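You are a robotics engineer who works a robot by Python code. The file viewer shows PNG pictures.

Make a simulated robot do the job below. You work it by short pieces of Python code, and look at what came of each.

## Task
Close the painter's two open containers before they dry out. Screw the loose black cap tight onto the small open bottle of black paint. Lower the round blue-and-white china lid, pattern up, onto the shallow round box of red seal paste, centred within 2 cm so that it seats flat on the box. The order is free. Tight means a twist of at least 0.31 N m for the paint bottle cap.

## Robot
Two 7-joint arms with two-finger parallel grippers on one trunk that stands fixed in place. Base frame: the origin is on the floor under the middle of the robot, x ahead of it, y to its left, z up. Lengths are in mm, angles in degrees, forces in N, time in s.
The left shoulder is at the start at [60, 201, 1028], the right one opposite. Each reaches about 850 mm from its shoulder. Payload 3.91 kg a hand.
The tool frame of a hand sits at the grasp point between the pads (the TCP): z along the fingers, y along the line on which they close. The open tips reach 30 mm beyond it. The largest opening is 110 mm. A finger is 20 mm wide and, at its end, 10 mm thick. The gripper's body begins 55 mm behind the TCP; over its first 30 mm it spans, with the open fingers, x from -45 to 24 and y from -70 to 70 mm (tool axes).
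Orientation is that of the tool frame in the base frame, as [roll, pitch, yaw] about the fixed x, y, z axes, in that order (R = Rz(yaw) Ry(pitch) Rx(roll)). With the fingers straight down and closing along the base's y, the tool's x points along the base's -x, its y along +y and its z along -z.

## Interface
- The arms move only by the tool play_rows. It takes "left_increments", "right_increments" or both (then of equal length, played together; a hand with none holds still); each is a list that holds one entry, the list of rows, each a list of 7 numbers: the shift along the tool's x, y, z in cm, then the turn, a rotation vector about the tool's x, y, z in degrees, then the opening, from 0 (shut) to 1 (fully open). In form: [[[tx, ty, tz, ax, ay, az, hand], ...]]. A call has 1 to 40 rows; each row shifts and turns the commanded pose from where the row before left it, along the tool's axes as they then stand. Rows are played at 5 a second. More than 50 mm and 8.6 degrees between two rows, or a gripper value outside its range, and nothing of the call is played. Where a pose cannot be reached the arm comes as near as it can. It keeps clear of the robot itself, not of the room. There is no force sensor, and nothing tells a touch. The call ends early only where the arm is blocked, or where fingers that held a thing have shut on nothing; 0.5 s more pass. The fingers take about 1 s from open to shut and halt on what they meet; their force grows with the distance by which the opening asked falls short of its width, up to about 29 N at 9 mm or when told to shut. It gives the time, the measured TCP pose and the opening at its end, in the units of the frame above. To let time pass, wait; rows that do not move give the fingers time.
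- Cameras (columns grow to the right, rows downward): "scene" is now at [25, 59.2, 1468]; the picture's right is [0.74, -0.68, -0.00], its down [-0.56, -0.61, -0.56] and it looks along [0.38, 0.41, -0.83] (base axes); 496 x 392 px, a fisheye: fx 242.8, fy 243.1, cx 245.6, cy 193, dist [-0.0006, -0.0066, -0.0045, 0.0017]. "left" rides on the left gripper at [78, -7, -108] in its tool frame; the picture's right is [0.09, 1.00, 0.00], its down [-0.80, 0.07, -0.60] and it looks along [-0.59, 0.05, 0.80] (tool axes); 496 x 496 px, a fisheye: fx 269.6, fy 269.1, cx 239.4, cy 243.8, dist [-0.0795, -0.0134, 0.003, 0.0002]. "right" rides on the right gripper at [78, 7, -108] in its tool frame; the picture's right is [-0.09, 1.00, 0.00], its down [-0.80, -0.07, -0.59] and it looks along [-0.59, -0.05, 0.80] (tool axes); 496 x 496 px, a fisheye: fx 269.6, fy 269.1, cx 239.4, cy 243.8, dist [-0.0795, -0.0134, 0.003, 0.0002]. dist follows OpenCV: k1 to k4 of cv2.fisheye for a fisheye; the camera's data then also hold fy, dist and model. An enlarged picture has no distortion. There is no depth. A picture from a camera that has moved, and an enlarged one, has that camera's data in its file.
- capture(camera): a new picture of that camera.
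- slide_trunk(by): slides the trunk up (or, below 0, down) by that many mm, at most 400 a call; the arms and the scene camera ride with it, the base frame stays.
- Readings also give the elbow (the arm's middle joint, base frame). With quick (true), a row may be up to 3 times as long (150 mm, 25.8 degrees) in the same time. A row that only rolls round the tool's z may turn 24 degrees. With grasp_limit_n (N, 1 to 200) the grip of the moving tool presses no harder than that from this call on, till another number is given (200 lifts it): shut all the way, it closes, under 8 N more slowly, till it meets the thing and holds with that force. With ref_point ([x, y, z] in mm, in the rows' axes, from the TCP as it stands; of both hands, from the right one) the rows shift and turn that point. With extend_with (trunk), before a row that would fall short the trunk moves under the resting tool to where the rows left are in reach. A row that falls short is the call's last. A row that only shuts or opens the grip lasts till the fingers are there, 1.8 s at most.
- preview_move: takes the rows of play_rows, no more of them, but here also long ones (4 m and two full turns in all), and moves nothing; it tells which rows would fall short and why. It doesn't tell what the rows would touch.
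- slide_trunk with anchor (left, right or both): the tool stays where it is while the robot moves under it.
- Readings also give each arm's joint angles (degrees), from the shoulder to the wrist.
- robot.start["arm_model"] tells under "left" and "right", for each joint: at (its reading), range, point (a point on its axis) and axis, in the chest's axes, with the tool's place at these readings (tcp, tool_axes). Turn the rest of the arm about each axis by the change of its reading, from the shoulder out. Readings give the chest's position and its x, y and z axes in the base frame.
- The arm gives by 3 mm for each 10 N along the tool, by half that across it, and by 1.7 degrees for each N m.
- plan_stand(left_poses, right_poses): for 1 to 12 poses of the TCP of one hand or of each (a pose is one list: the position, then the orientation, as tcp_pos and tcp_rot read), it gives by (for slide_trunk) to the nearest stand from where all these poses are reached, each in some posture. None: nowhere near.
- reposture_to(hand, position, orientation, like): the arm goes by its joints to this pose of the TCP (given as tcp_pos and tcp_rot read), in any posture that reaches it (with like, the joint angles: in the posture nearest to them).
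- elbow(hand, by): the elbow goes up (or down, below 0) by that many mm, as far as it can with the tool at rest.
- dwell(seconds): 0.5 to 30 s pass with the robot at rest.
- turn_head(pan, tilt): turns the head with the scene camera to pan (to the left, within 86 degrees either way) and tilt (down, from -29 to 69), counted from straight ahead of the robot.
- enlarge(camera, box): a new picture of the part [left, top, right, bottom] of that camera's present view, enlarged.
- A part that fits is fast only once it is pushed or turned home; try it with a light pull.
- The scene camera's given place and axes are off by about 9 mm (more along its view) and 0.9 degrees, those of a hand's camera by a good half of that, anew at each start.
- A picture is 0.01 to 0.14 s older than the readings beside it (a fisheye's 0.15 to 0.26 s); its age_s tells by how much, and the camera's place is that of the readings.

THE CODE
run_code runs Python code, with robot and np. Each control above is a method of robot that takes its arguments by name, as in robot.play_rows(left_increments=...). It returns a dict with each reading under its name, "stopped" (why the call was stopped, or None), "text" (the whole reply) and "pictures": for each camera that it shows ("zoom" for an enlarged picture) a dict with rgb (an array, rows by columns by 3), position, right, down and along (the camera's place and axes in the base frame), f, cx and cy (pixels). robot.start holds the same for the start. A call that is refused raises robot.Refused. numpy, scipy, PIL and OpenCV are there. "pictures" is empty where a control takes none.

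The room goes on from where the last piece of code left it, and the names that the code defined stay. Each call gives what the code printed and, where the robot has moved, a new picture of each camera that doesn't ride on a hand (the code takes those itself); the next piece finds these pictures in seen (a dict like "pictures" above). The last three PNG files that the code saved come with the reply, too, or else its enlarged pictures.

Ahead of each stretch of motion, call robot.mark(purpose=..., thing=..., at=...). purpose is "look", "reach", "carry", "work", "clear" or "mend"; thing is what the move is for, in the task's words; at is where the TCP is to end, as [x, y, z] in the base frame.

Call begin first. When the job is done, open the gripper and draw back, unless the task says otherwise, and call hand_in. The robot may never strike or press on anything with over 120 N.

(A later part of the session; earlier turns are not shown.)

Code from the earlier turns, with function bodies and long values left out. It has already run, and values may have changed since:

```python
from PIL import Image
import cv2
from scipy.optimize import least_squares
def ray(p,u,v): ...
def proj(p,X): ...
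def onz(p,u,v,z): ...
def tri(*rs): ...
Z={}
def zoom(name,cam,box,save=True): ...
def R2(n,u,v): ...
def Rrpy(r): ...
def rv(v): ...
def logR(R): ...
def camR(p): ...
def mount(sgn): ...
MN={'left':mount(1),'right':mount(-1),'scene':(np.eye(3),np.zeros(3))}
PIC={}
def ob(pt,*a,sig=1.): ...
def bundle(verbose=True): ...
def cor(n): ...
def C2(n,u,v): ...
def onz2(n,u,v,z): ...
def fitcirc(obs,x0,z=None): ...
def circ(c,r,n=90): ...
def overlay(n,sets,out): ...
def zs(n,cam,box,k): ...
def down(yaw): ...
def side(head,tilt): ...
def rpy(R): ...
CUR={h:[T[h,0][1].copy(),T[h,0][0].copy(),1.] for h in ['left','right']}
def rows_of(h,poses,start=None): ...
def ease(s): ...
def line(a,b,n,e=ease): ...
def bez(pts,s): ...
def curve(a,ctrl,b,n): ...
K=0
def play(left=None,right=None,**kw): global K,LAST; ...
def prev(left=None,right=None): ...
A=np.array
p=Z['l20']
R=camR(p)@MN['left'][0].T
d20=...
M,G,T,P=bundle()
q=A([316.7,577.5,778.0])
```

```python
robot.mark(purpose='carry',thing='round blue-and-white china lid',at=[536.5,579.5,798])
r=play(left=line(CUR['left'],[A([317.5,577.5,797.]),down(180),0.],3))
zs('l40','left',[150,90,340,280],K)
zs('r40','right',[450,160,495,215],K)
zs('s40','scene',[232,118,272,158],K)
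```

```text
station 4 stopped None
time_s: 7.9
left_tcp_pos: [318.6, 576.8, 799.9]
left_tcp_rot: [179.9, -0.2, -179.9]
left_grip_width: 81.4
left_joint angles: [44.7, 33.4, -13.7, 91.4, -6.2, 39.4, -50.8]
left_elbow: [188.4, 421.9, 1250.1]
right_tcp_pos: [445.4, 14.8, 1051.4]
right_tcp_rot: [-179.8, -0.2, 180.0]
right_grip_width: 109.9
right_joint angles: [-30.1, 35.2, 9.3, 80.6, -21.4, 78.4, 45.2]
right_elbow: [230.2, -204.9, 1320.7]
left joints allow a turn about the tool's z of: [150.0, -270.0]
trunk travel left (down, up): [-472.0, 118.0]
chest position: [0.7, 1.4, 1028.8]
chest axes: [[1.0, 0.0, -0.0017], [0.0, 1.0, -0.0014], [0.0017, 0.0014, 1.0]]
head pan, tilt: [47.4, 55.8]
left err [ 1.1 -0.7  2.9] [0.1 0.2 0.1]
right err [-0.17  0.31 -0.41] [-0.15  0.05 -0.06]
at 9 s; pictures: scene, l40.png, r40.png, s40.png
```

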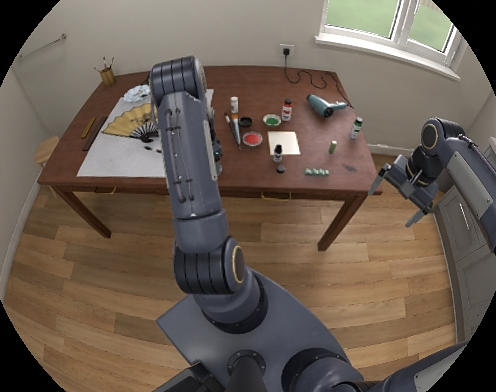

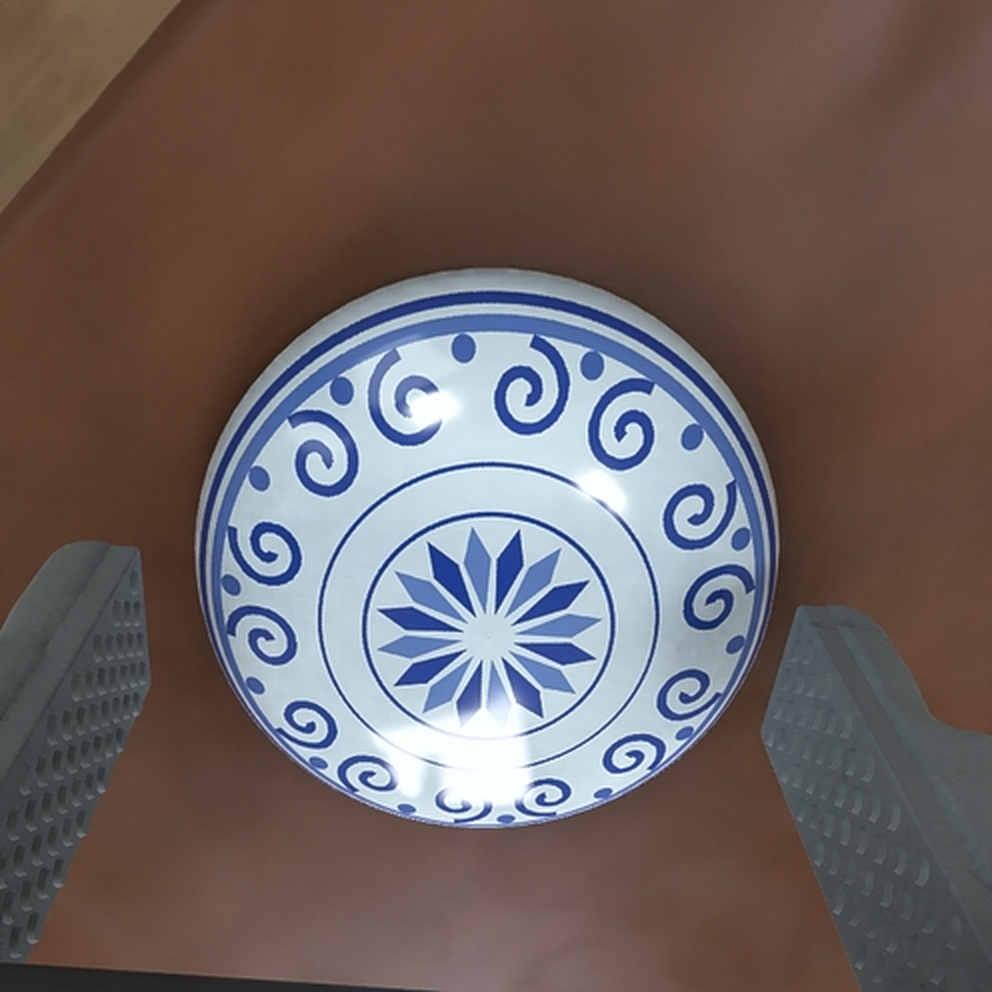

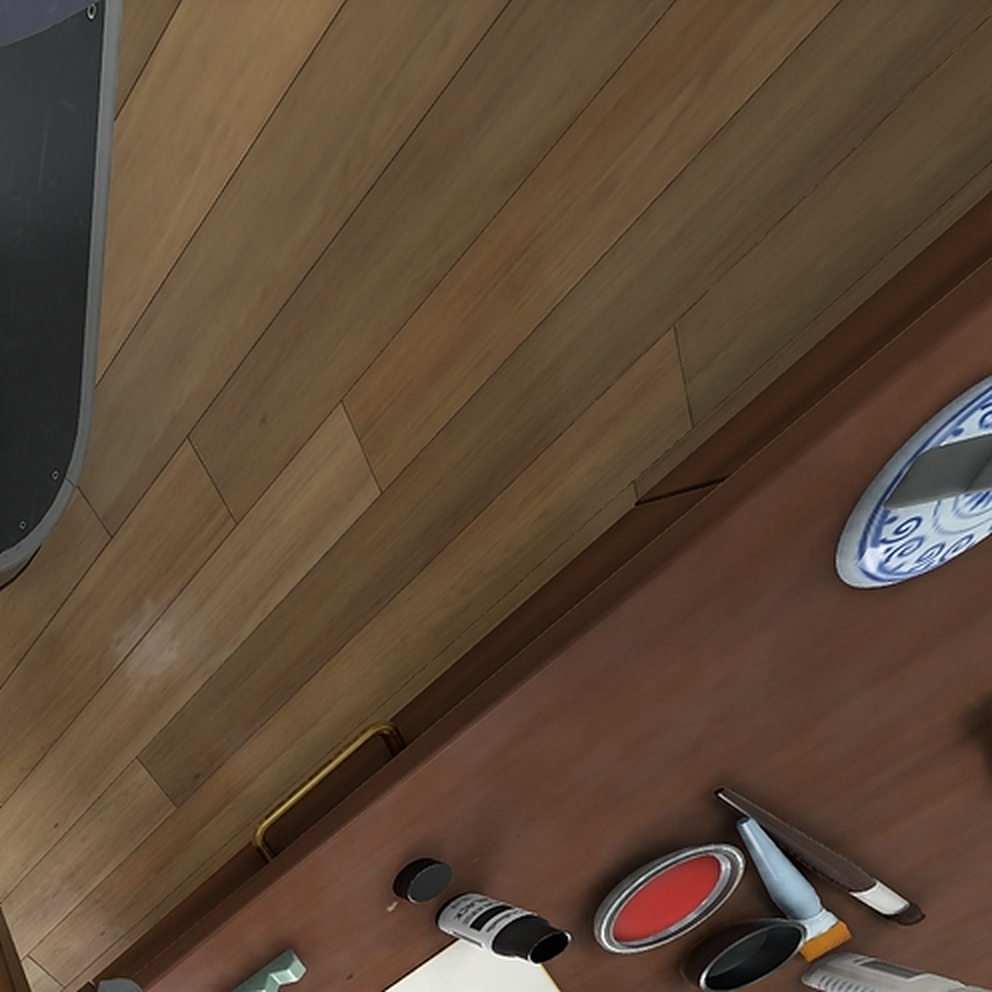

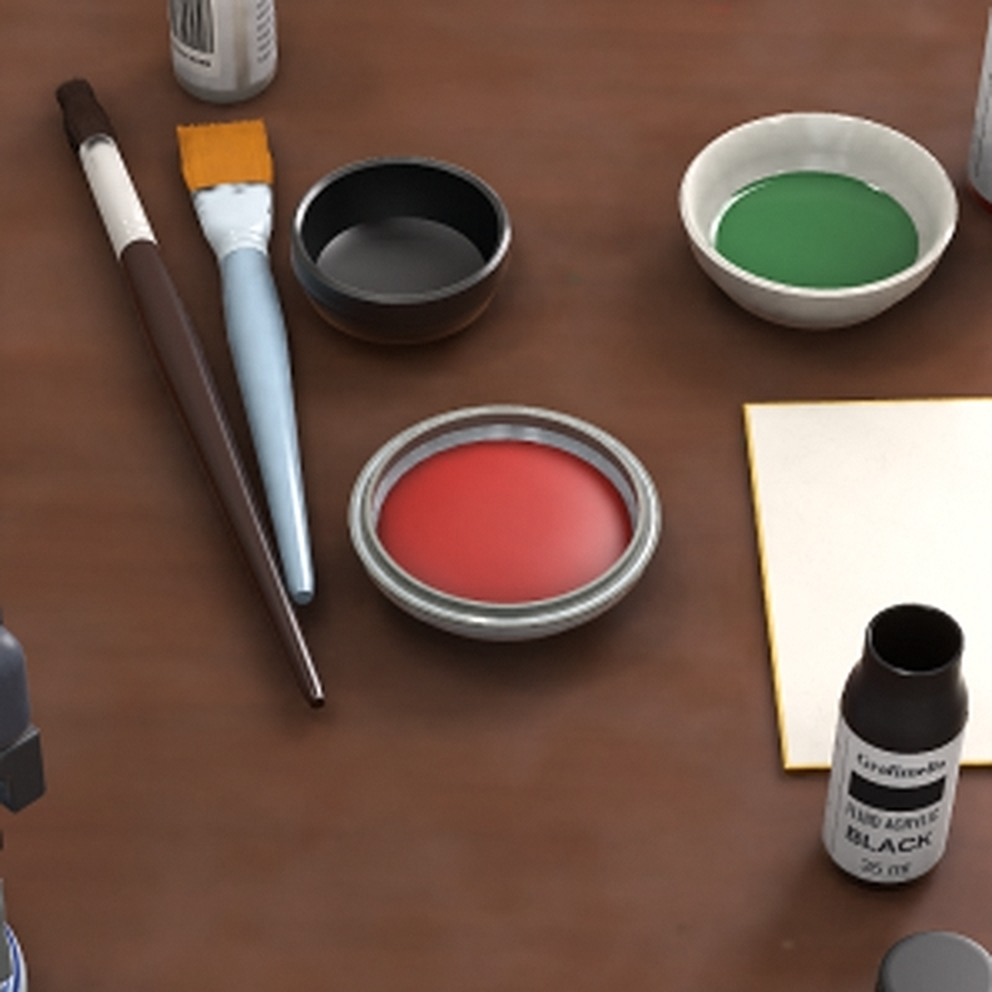

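```python
r=robot.capture(camera='left');print(r['text']);print(r.keys())
zs('l41','left',[150,90,340,280],K)
d30=[(431,395),(578,411),(693,490),(751,601),(746,715),(689,811),(600,875),(493,903),(383,894),(283,847),(210,765),(179,657),(204,542),(294,443)]
d40=[(463,347),(593,365),(692,437),(742,538),(735,644),(684,733),(603,793),(505,819),(406,809),(318,762),(255,686),(231,585),(259,477),(341,391)]
ids=[0,1,3,5,7,9,10,11,12,13]
LP=A([P['dot%d'%i] for i in ids]+[P['lidtop']]);L0=A([*P['lidtop'][:2],G[6]]);LP=LP-L0
def intool(n):
    c,k=PIC[n];p=dict(Z[n]);p['position']=M[c][1];p['right'],p['down'],p['along']=M[c][0].T;return p
def lidpose(n,d,top):
    uv=(A([d[i] for i in ids]+[top])+.5)/2-.5;p=intool(n);D=down(180)
    s=least_squares(lambda x:(proj(p,(LP@rv(x[3:]).T+x[:3])@D)-uv).ravel(),[0,0,-31,0,0,0]);return s.x,np.std(s.fun)
print(lidpose('l20',d20,(475,707)));print(lidpose('l30',d30,(466,712)));print(lidpose('l40',d40,(489,635)))
```

```text
taken
dict_keys(['stopped', 'text', 'taken', 'pictures'])
(array([  0.81,   1.09, -33.24,   0.18,  -0.45,  -0.03]), np.float64(0.17791828106380314))
(array([ -0.26,   0.1 , -29.75,   0.18,  -0.58,  -0.14]), np.float64(0.3866216530310735))
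(array([ -0.25,   2.96, -49.98,  -0.08,  -0.12,  -0.95]), np.float64(0.3937906933286025))
at 11 s; pictures: l41.png
```

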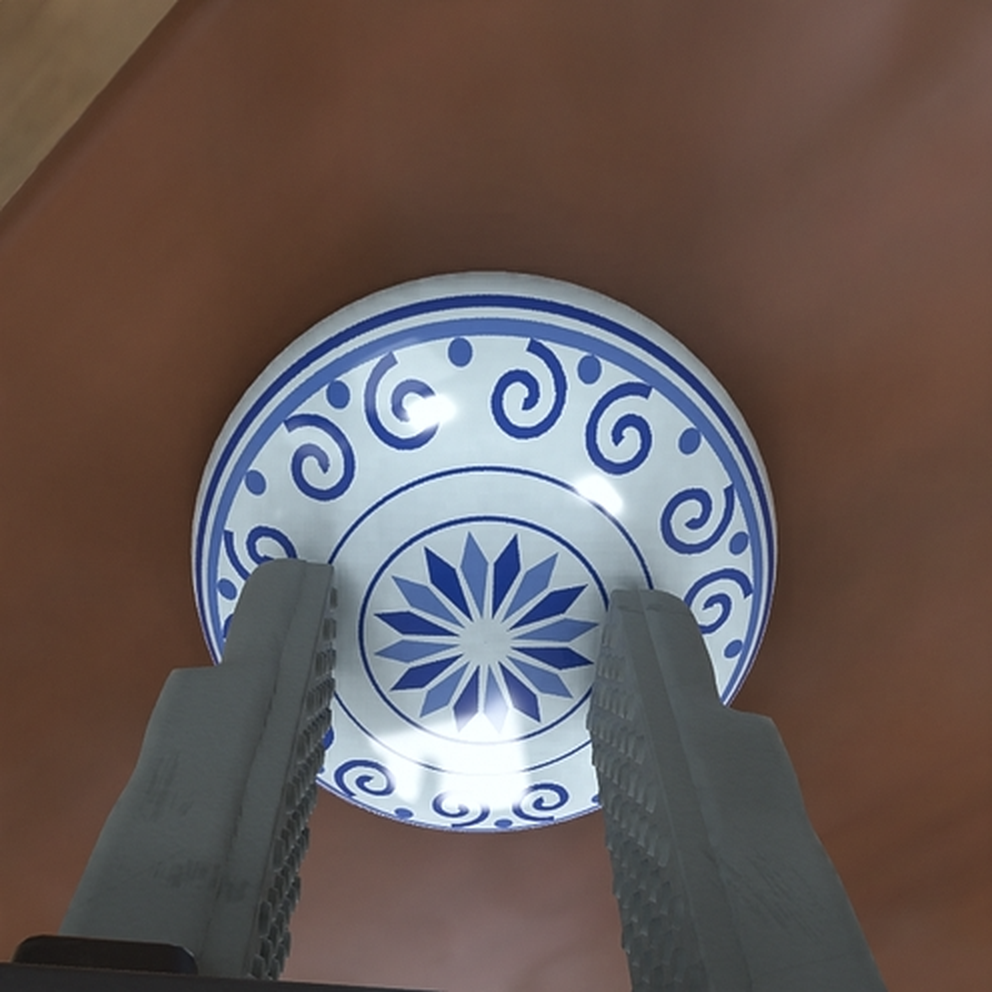

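```python
zs('l42','left',[150,90,340,280],K)
zs('s42','scene',[190,140,240,190],K)
zs('r42','right',[470,140,495,165],K)
print(Z['l40']['age_s'],Z['l41']['age_s'],Z['l30']['age_s'],Z['l20']['age_s'])
for n in ['l20','l30','l40','l41','l42']:
    p=Z[n];R=camR(p)@MN['left'][0].T;print(n,p['position']-R@MN['left'][1],rpy(R))
```

```text
0.193 0.196 0.175 0.194
l20 [318.36 574.23 782.43] [-179.83   -0.18 -179.99]
l30 [317.47 575.86 781.48] [ 179.94   -0.17 -179.83]
l40 [318.48 576.58 800.32] [ 179.85   -0.22 -179.87]
l41 [317.41 576.11 800.96] [-179.65    0.07 -179.82]
l42 [318.3  577.58 800.9 ] [-179.83   -0.06  179.98]
at 12 s; pictures: l42.png, s42.png, r42.png
```

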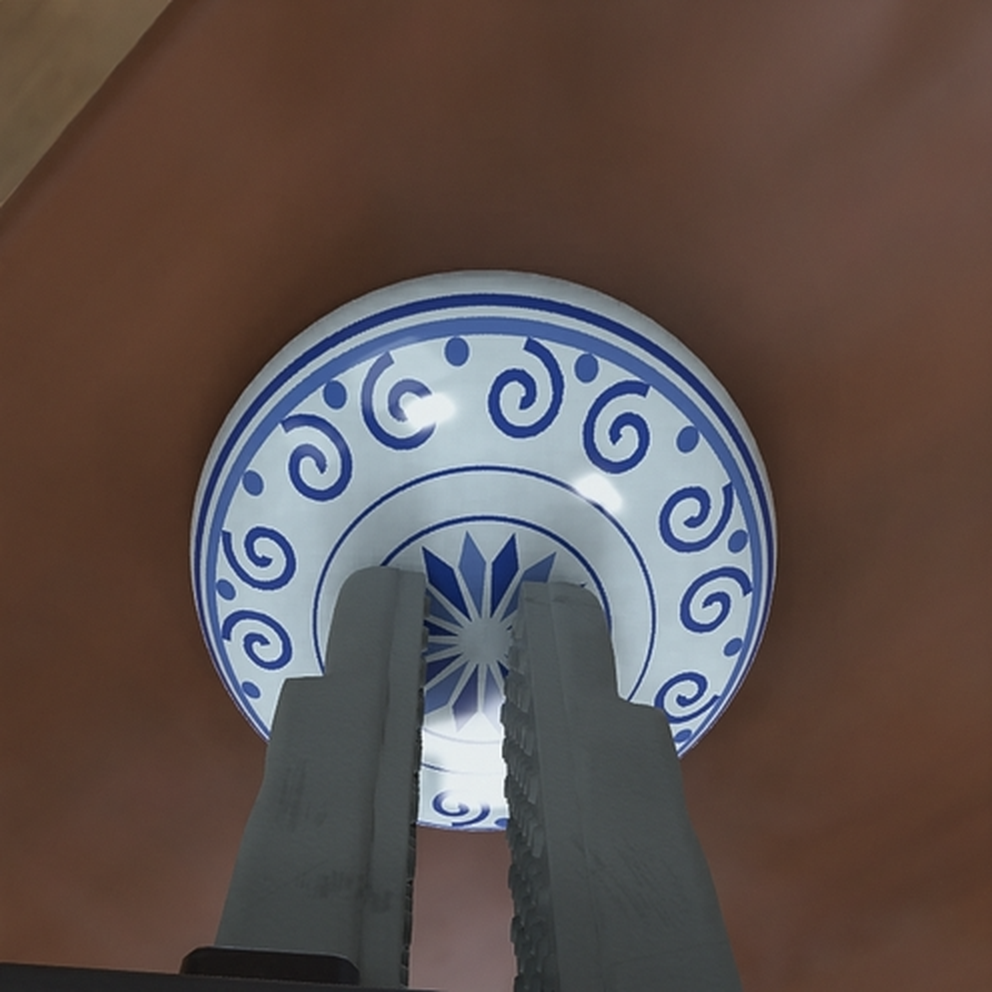

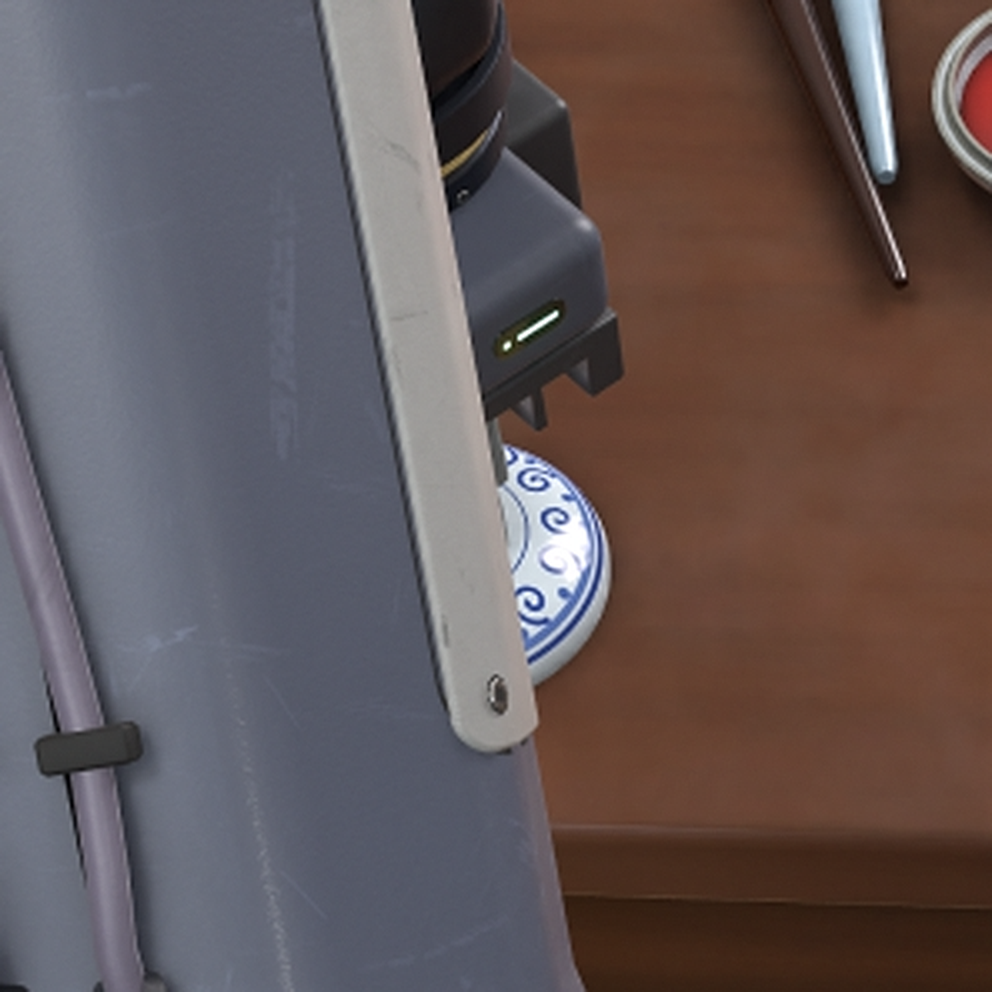

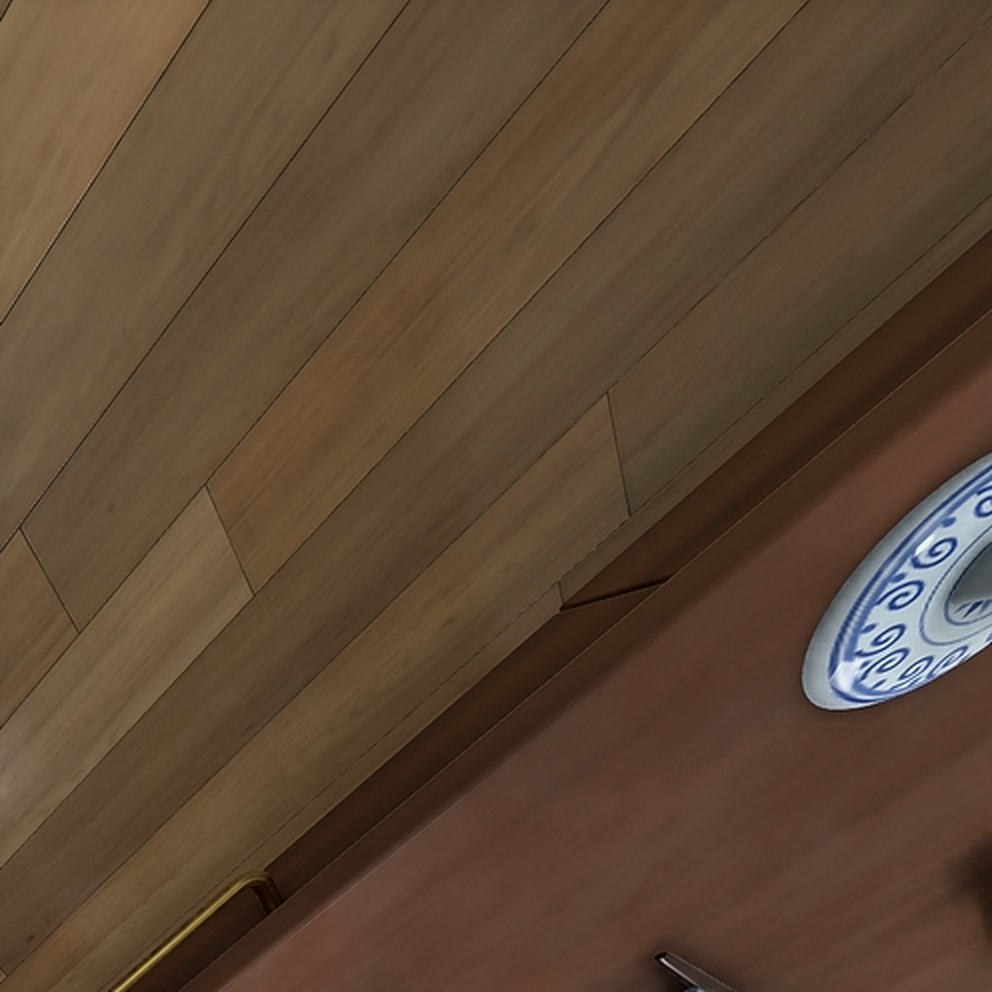

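```python
from scipy.ndimage import map_coordinates,gaussian_filter
# hand motion relative to the table, from the wood grain
def tablefit(n,ref='l20',x0=(0,0,0)):
    D=down(180);gx,gy=np.meshgrid(np.arange(-70,60,1.),np.arange(-70,70,1.))
    X=np.c_[gx.ravel(),gy.ravel(),np.full(gx.size,-33.2)]
    def prep(n):
        im=Z[n]['rgb'].astype(float);m=((im[...,0]>1.25*im[...,1])&(im[...,0]>1.3*im[...,2])).astype(np.uint8)
        m=cv2.erode(cv2.morphologyEx(m,cv2.MORPH_CLOSE,np.ones((5,5))),np.ones((25,25)));g=np.log(im.sum(2)+1)
        return gaussian_filter(g,2)-gaussian_filter(g,7),m
    a,ma=prep(ref);b,mb=prep(n)
    S=lambda im,uv,o=1: map_coordinates(im,[uv[:,1],uv[:,0]],order=o)
    ua=proj(intool(ref),X@D);ub=proj(intool(n),(X-A(x0))@D)
    ok=(S(ma,ua,0)>0)&(S(mb,ub,0)>0)&(ua.min(1)>12)&(ua.max(1)<484)&(ub.min(1)>12)&(ub.max(1)<484)
    X=X[ok];va=S(a,ua[ok])
    s=least_squares(lambda x:S(b,proj(intool(n),(X-x)@D))-va,x0,diff_step=None,loss='soft_l1',f_scale=.005)
    return s.x,np.std(s.fun),np.std(va),ok.sum()
print(tablefit('l30',x0=(1,1,-2)));print(tablefit('l40',x0=(1,1,17)));print(tablefit('l42',x0=(1,1,17)));print(tablefit('l11',x0=(1,0,59)))
print('dark line',fitcirc({'l20':[(470,339),(164,600),(781,620),(250,425),(700,440)],'s4':[(497,614),(400,585),(620,572),(668,490)]},[317,576,757,40]))
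print('edge',fitcirc({'l20':[(470,305),(155,600),(793,610),(300,354),(650,365)],'s4':[(496,640),(400,612),(600,613)]},[317,576,750,42]))
c=P['lidtop'][:2]
sets=[circ([*c,750.2],41.5,120),circ([*c,753.2],41.5,120),circ([*c,756.2],41,120)]
overlay('l20',sets,'o1.png');overlay('s4',sets,'o2.png');overlay('r1',sets,'o3.png')
Image.open('o2.png').crop((320,330,700,670)).resize((1140,1020),Image.LANCZOS).save('o2.png')
Image.open('o3.png').crop((792,320,992,540)).resize((900,990),Image.LANCZOS).save('o3.png')
```

```text
(array([ 1.  ,  0.45, -3.18]), np.float64(0.006995880412896769), np.float64(0.007581595547401824), np.int64(4570))
(array([ 1.51,  1.34, 16.92]), np.float64(0.007131303320065659), np.float64(0.007964791257497357), np.int64(4587))
(array([ 1.46,  1.82, 16.24]), np.float64(0.007531670221050717), np.float64(0.008329290655770255), np.int64(4762))
(array([ 1.09, -0.39, 58.12]), np.float64(0.006297769128926849), np.float64(0.00814362175056716), np.int64(4709))
dark line (array([318.06, 575.54, 756.27,  39.56]), np.float64(0.3606605175991461))
edge (array([318.67, 575.91, 749.15,  42.37]), np.float64(0.35354220894016625))
at 12 s; pictures: o1.png, o2.png, o3.png
```

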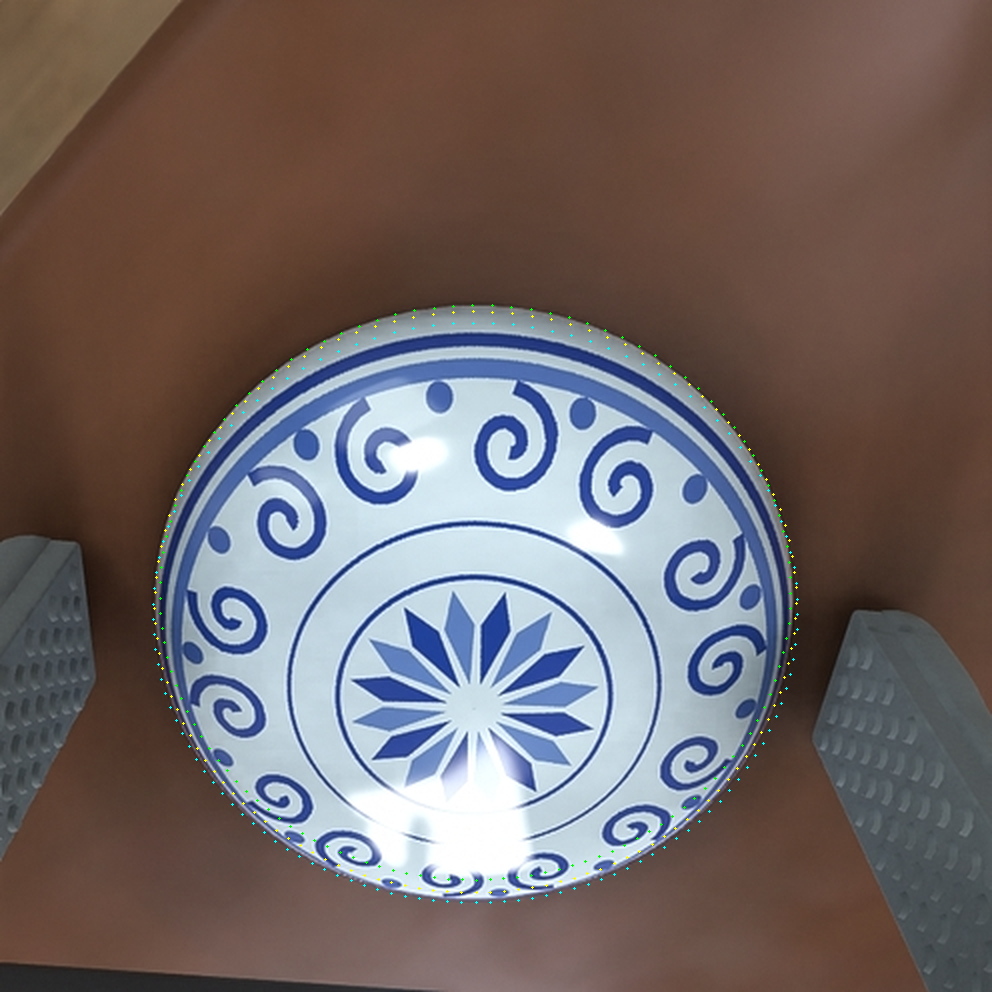

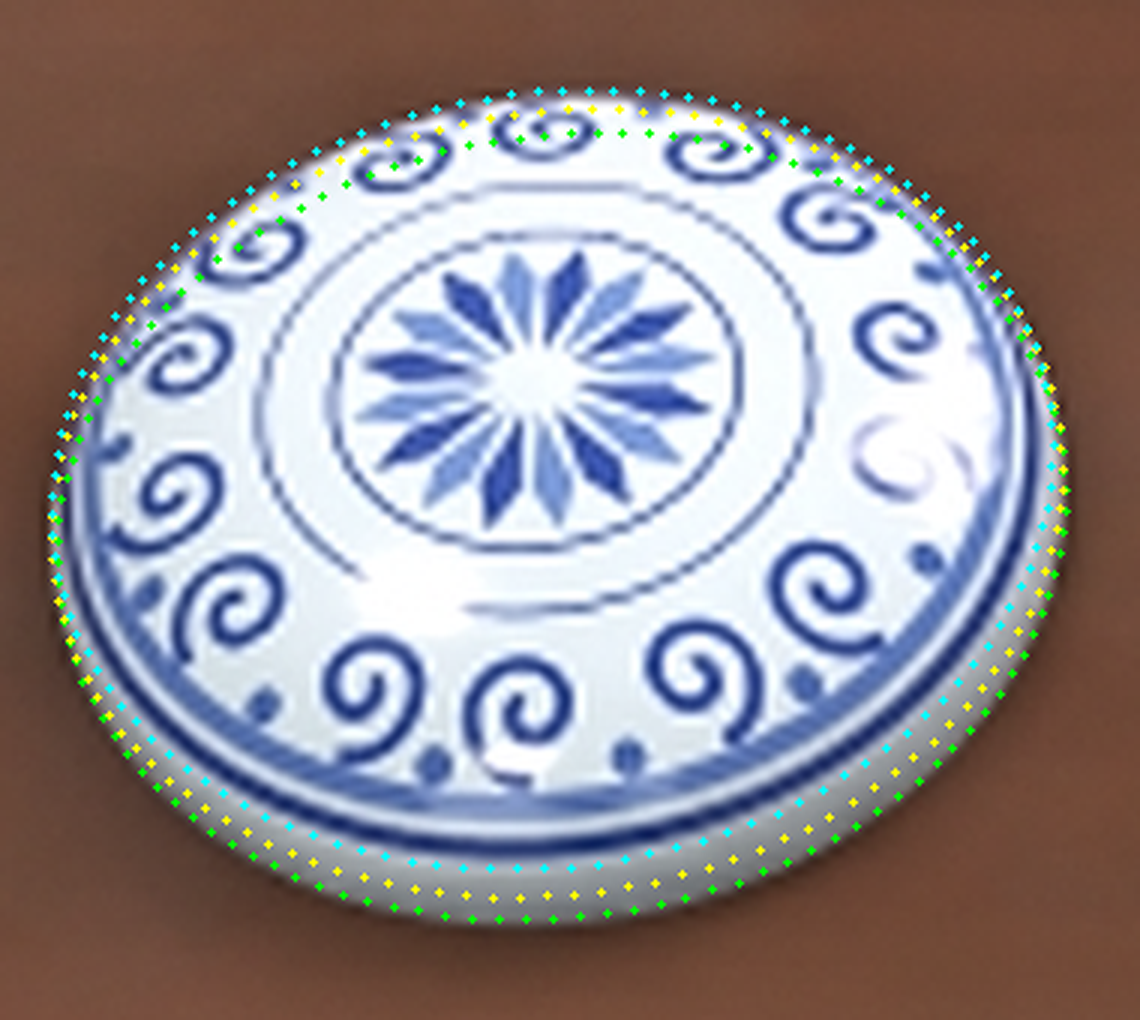

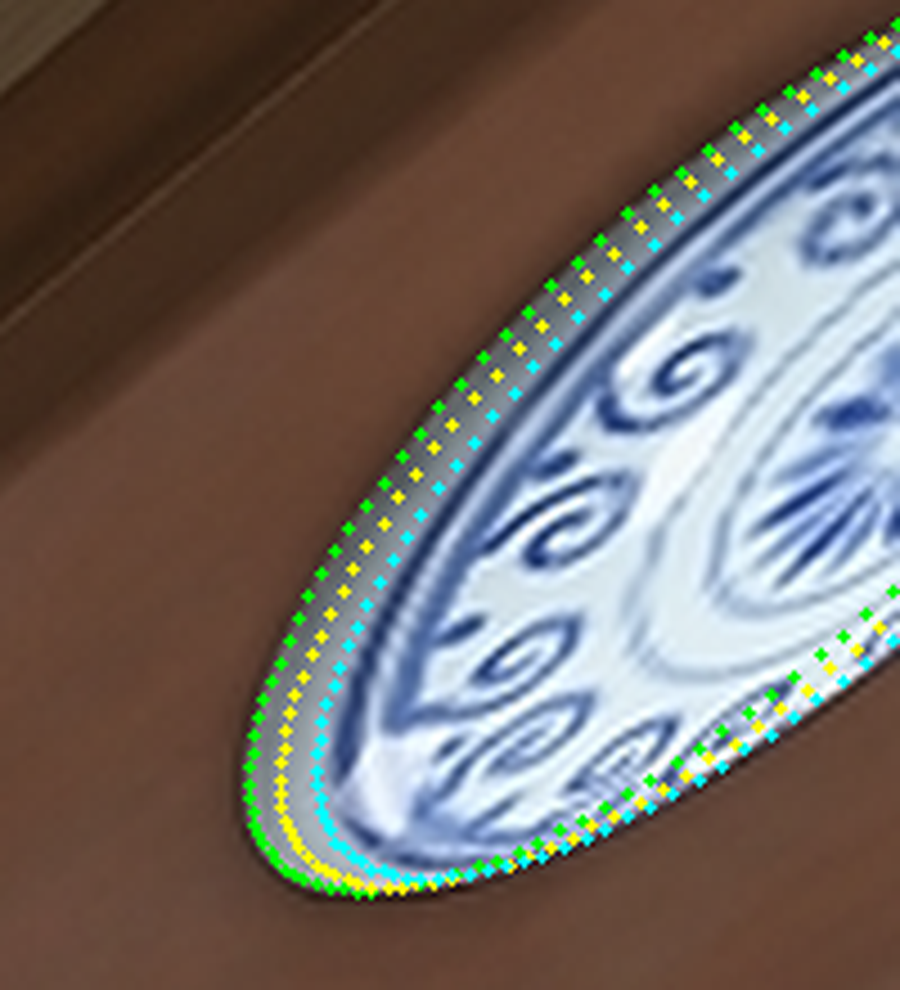

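```python
import time;time.sleep(1)
zs('l43','left',[150,90,340,280],K)
zs('l44','left',[205,165,280,240],K)
```

```text
at 12 s; pictures: l43.png, l44.png
```

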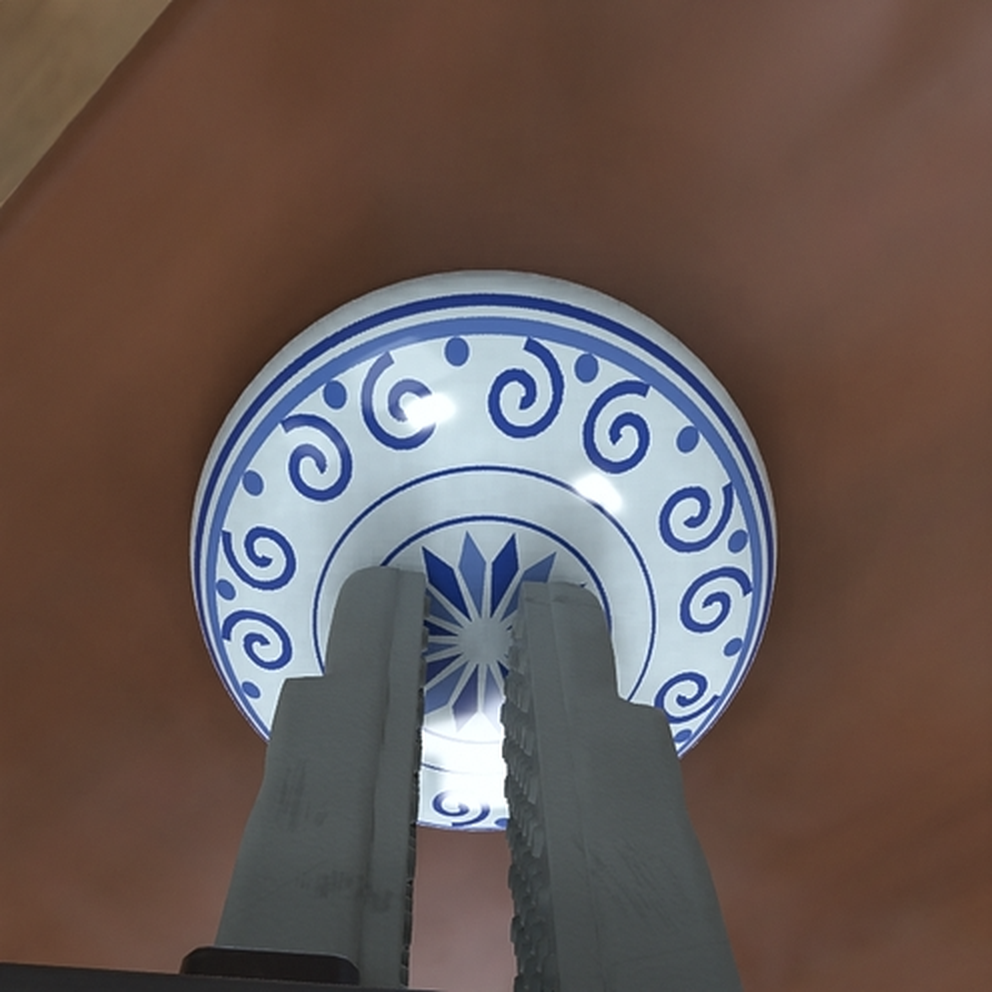

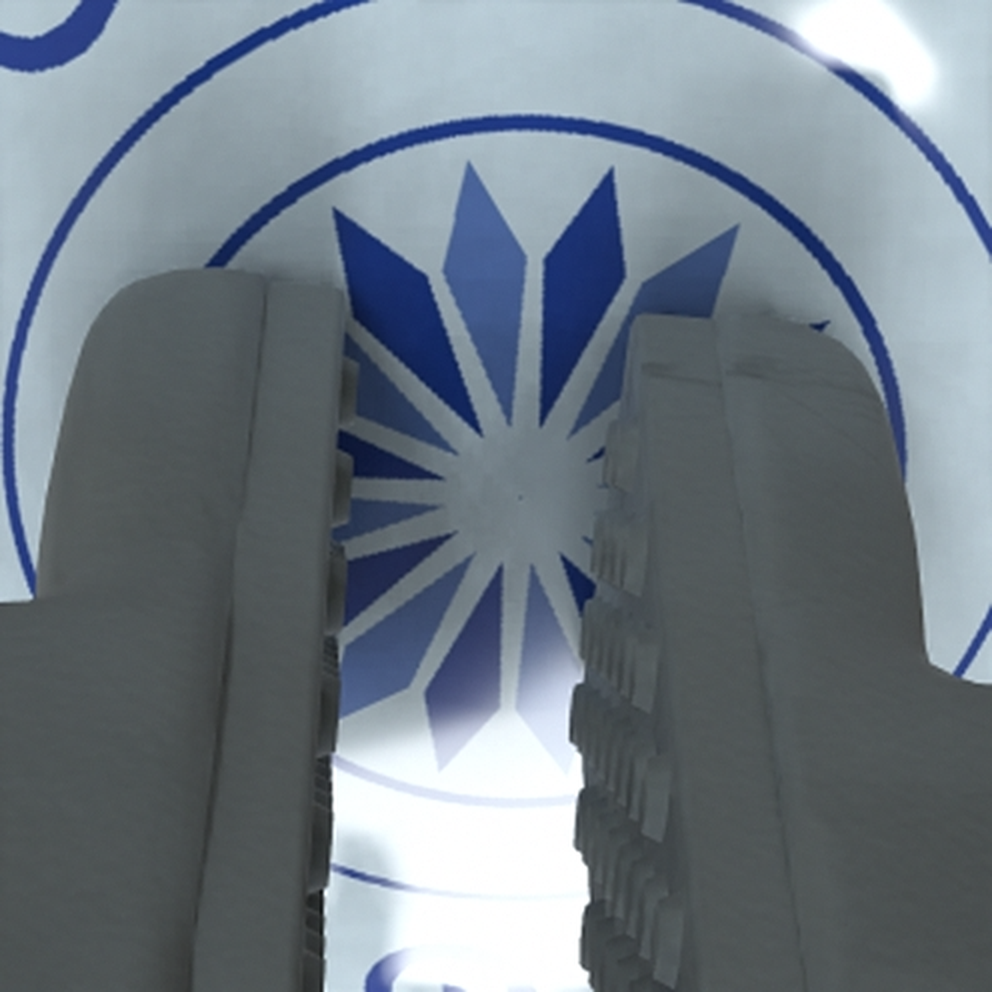

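```python
def lidpose2(n,dd):
    ii=[(ids+['top']).index(k) for k in dd];uv=(A(list(dd.values()))+.5)/2-.5;p=intool(n);D=down(180)
    s=least_squares(lambda x:(proj(p,(LP[ii]@rv(x[3:]).T+x[:3])@D)-uv).ravel(),[0,0,-31,0,0,0]);return s.x,np.std(s.fun)
x,e=lidpose2('l43',{0:(456,351),1:(587,368),3:(738,541),5:(682,736),9:(251,690),10:(225,589),11:(253,483),'top':(484,639)}) if False else lidpose2('l43',{0:(456,351),1:(587,368),3:(738,541),5:(682,736),10:(251,690),11:(225,589),12:(253,483),13:(334,394),'top':(484,639)})
print(x,e)
q=CUR['left'][0]+A([x[0],x[1],0]);q[2]=778.0;print(q)
robot.mark(purpose='mend',thing='round blue-and-white china lid',at=[318.5,579.5,781])
a=[CUR['left'][0].copy(),down(180),.86]
r=play(left=[a]+line(a,[q,down(180),.86],4),grasp_limit_n=200)
time.sleep(.5)
zs('l50','left',[150,90,340,280],K)
zs('r50','right',[470,140,495,165],K)
zs('l51','left',[150,90,340,280],K)
```

```text
[ -0.11   2.43 -49.15   0.23   0.14  -0.57] 0.330990840311571
[317.39 579.93 778.  ]
station 5 stopped None
time_s: 14.5
left_tcp_pos: [318.8, 579.1, 780.8]
left_tcp_rot: [-179.9, 0.3, 179.9]
left_grip_width: 94.3
left_joint angles: [46.2, 36.3, -13.0, 90.4, -5.5, 37.2, -51.8]
left_elbow: [197.9, 432.1, 1234.1]
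right_tcp_pos: [445.6, 14.9, 1051.9]
right_tcp_rot: [-179.8, -0.2, 180.0]
right_grip_width: 109.9
right_joint angles: [-30.2, 35.2, 9.3, 80.5, -21.4, 78.5, 45.2]
right_elbow: [227.0, -206.2, 1326.2]
left joints allow a turn about the tool's z of: [150.0, -270.0]
trunk travel left (down, up): [-472.0, 118.0]
chest position: [0.6, 1.3, 1028.8]
chest axes: [[1.0, 0.0, -0.0016], [0.0, 1.0, -0.0012], [0.0016, 0.0012, 1.0]]
head pan, tilt: [47.4, 55.8]
left err [ 1.41 -0.83  2.8 ] [-0.1 -0.3 -0.1]
right err [0.03 0.41 0.09] [-0.15  0.05 -0.06]
at 15 s; pictures: scene, l50.png, r50.png, l51.png
```

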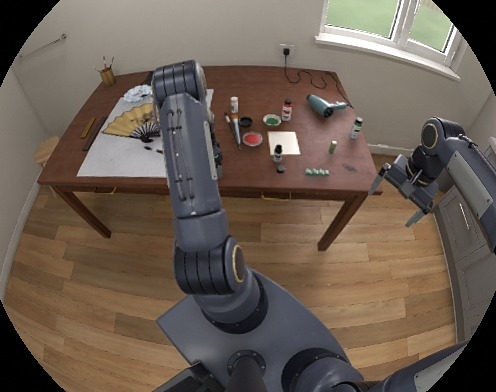

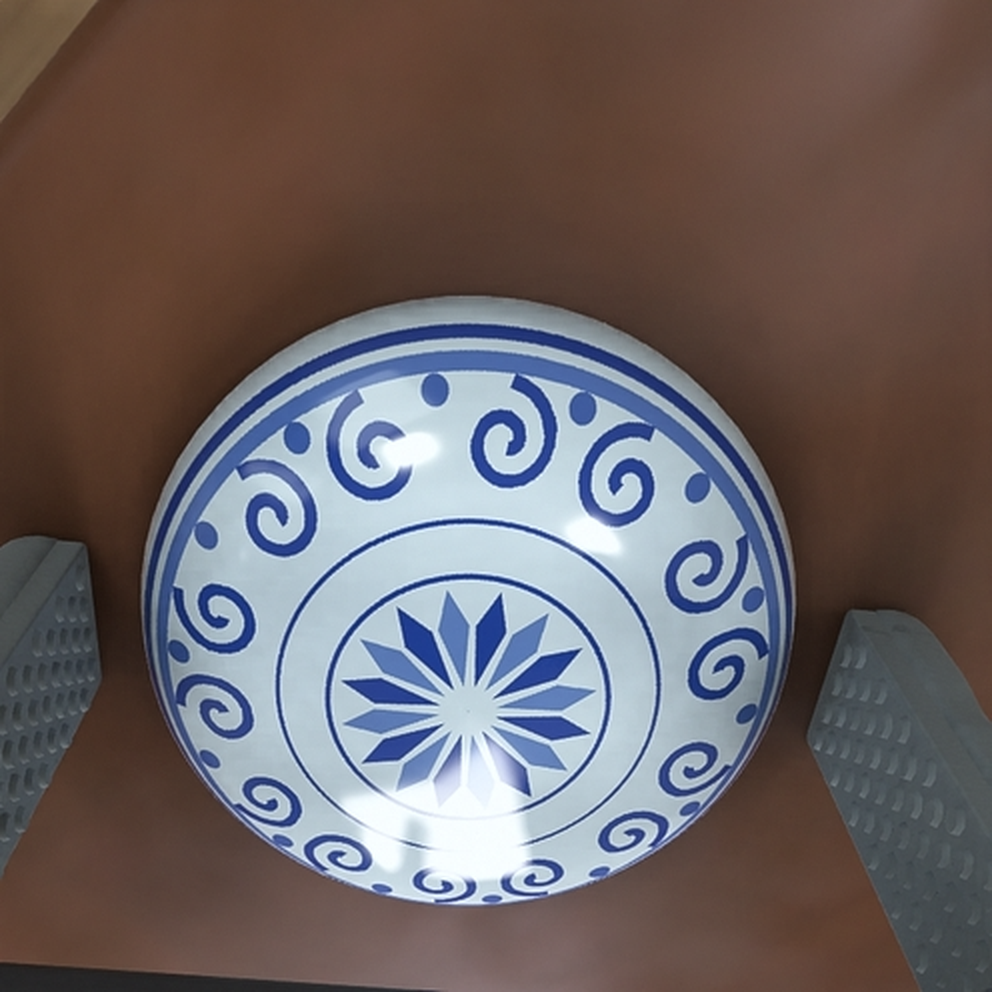

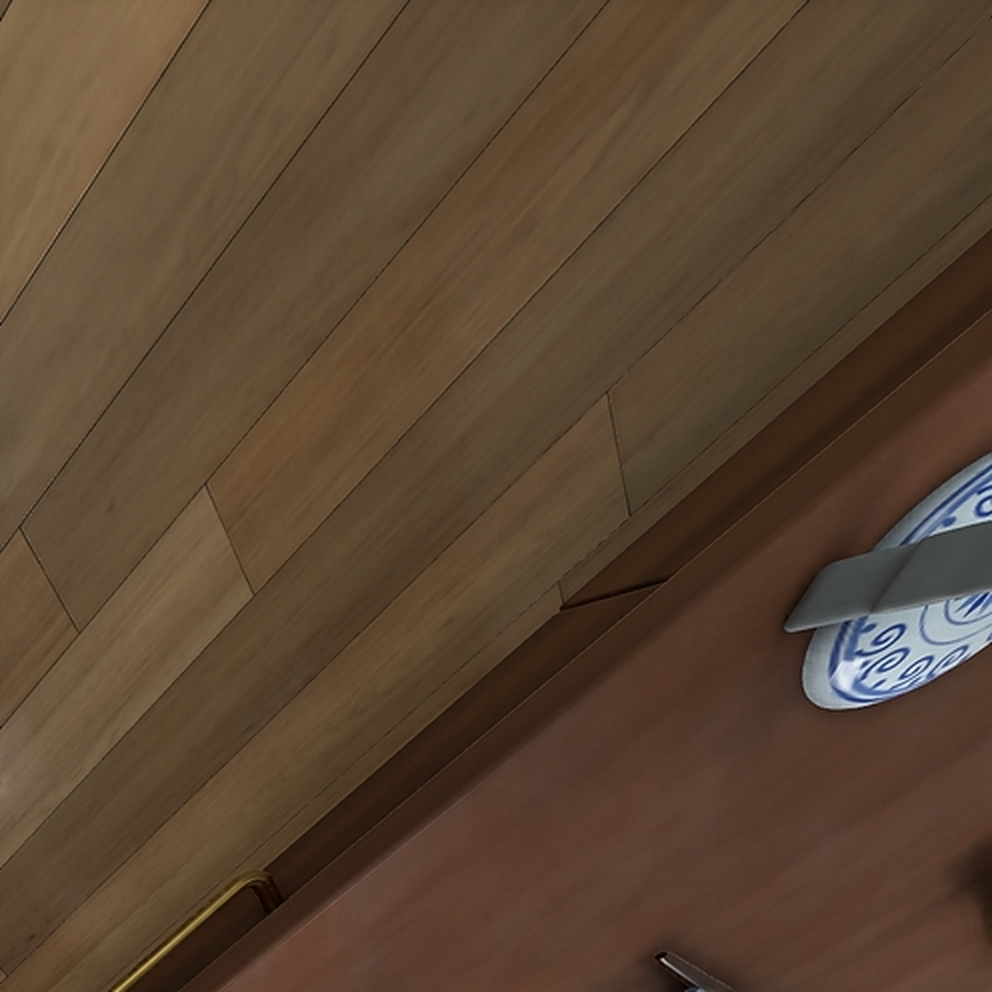

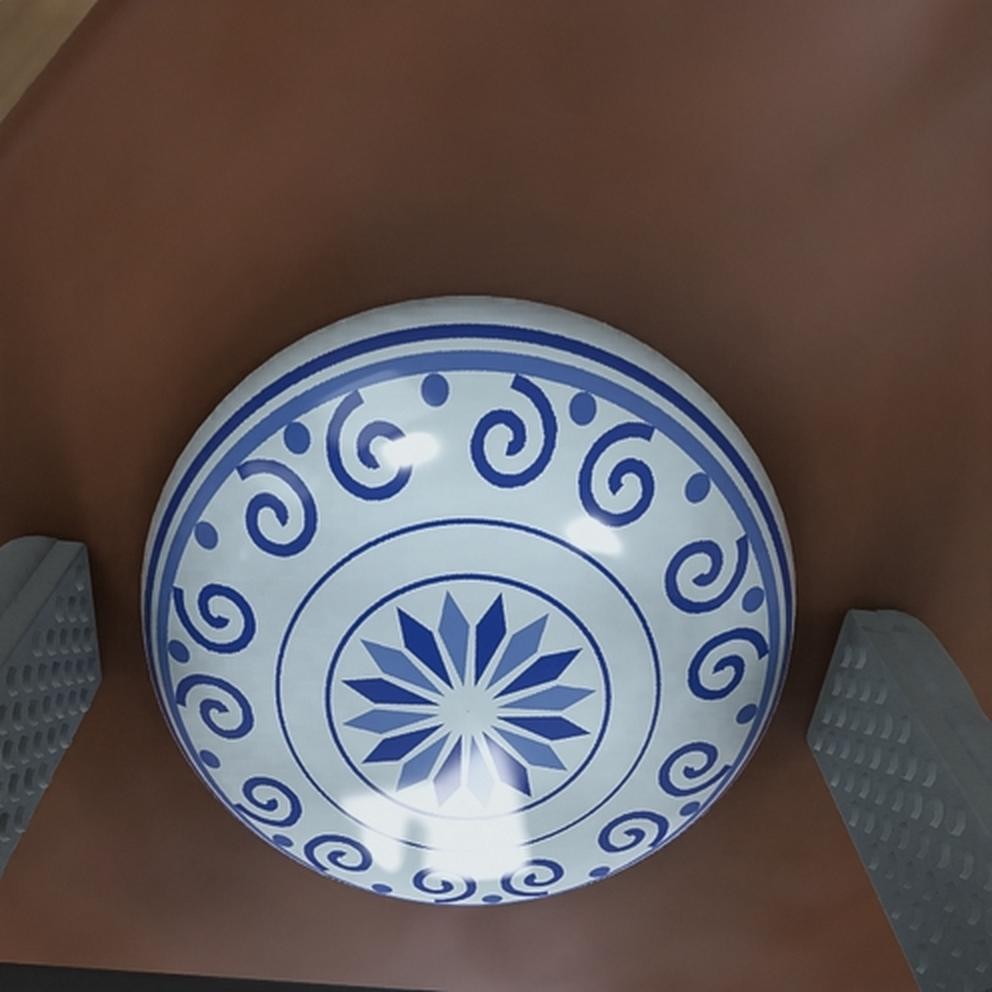

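```python
d50=[(434,389),(582,408),(697,488),(753,600),(747,713),(690,809),(599,873),(492,899),(382,889),(282,841),(209,759),(179,651),(205,535),(297,437)]
print(lidpose('l50',d50,(468,710)))
q=CUR['left'][0]+A([0,0,-2.2])
robot.mark(purpose='mend',thing='round blue-and-white china lid',at=[318.5,579.5,779])
r=play(left=[[q,down(180),.86]])
time.sleep(.6)
zs('l60','left',[150,90,340,280],K)
```

```text
(array([ -0.99,   0.19, -29.6 ,   0.36,  -0.01,  -0.6 ]), np.float64(0.3331395196117321))
station 6 stopped None
time_s: 14.9
left_tcp_pos: [318.9, 579.2, 780.8]
left_tcp_rot: [-179.9, 0.2, 179.9]
left_grip_width: 94.4
left_joint angles: [46.2, 36.4, -13.0, 90.3, -5.6, 37.3, -51.8]
left_elbow: [199.7, 429.1, 1232.6]
right_tcp_pos: [445.4, 14.7, 1052.0]
right_tcp_rot: [-179.8, -0.2, 180.0]
right_grip_width: 109.9
right_joint angles: [-30.2, 35.3, 9.3, 80.5, -21.4, 78.5, 45.2]
right_elbow: [227.0, -206.2, 1326.2]
left joints allow a turn about the tool's z of: [150.0, -270.0]
trunk travel left (down, up): [-472.0, 118.0]
chest position: [0.3, 0.9, 1029.0]
chest axes: [[1.0, 0.0, -0.0014], [0.0, 1.0, -0.0009], [0.0014, 0.0009, 1.0]]
head pan, tilt: [47.4, 55.8]
left err [ 1.51 -0.73  5.  ] [-0.1 -0.2 -0.1]
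right err [-0.17  0.21  0.19] [-0.15  0.05 -0.06]
at 15 s; pictures: scene, l60.png
```

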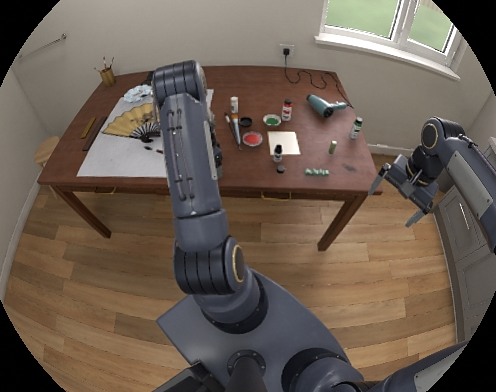

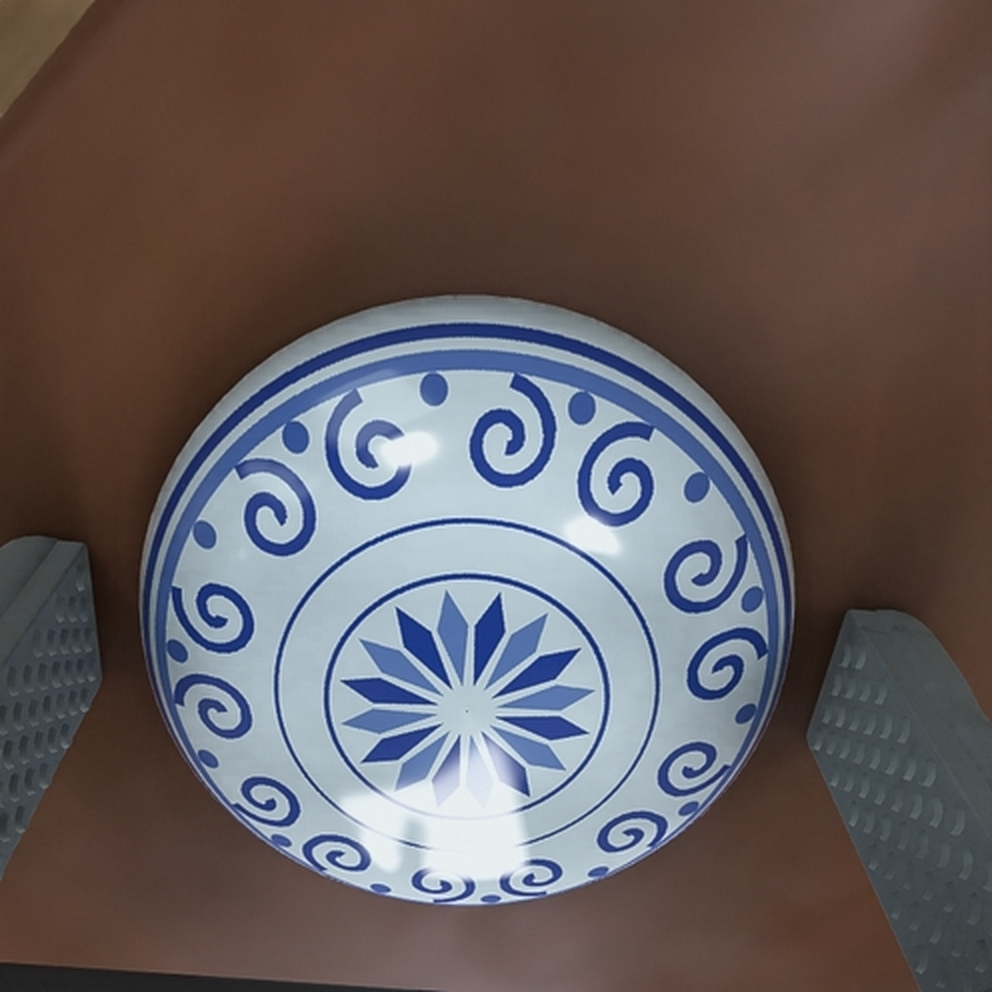

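```python
q=CUR['left'][0]+A([-.8,0,2.4])
robot.mark(purpose='mend',thing='round blue-and-white china lid',at=[318,579.3,781])
r=play(left=[[q,down(180),.86],[q,down(180),73/110]])
time.sleep(.6)
zs('l70','left',[150,90,340,280],K)
zs('r70','right',[470,140,495,165],K)
```

```text
station 7 stopped None
time_s: 15.8
left_tcp_pos: [316.9, 579.2, 780.8]
left_tcp_rot: [179.8, 0.0, -180.0]
left_grip_width: 80.6
left_joint angles: [46.0, 36.1, -13.2, 90.8, -5.7, 37.1, -51.6]
left_elbow: [199.3, 429.3, 1234.5]
right_tcp_pos: [445.5, 14.9, 1051.9]
right_tcp_rot: [-179.8, -0.2, 180.0]
right_grip_width: 109.9
right_joint angles: [-30.2, 35.2, 9.3, 80.5, -21.4, 78.5, 45.2]
right_elbow: [227.0, -206.2, 1326.2]
left joints allow a turn about the tool's z of: [150.0, -270.0]
trunk travel left (down, up): [-472.0, 118.0]
chest position: [0.5, 1.2, 1028.8]
chest axes: [[1.0, 0.0, -0.0015], [0.0, 1.0, -0.0011], [0.0015, 0.0011, 1.0]]
head pan, tilt: [47.4, 55.8]
left err [ 0.31 -0.73  2.6 ] [0.2 0.  0. ]
right err [-0.07  0.41  0.09] [-0.15  0.05 -0.06]
at 16 s; pictures: scene, l70.png, r70.png
```

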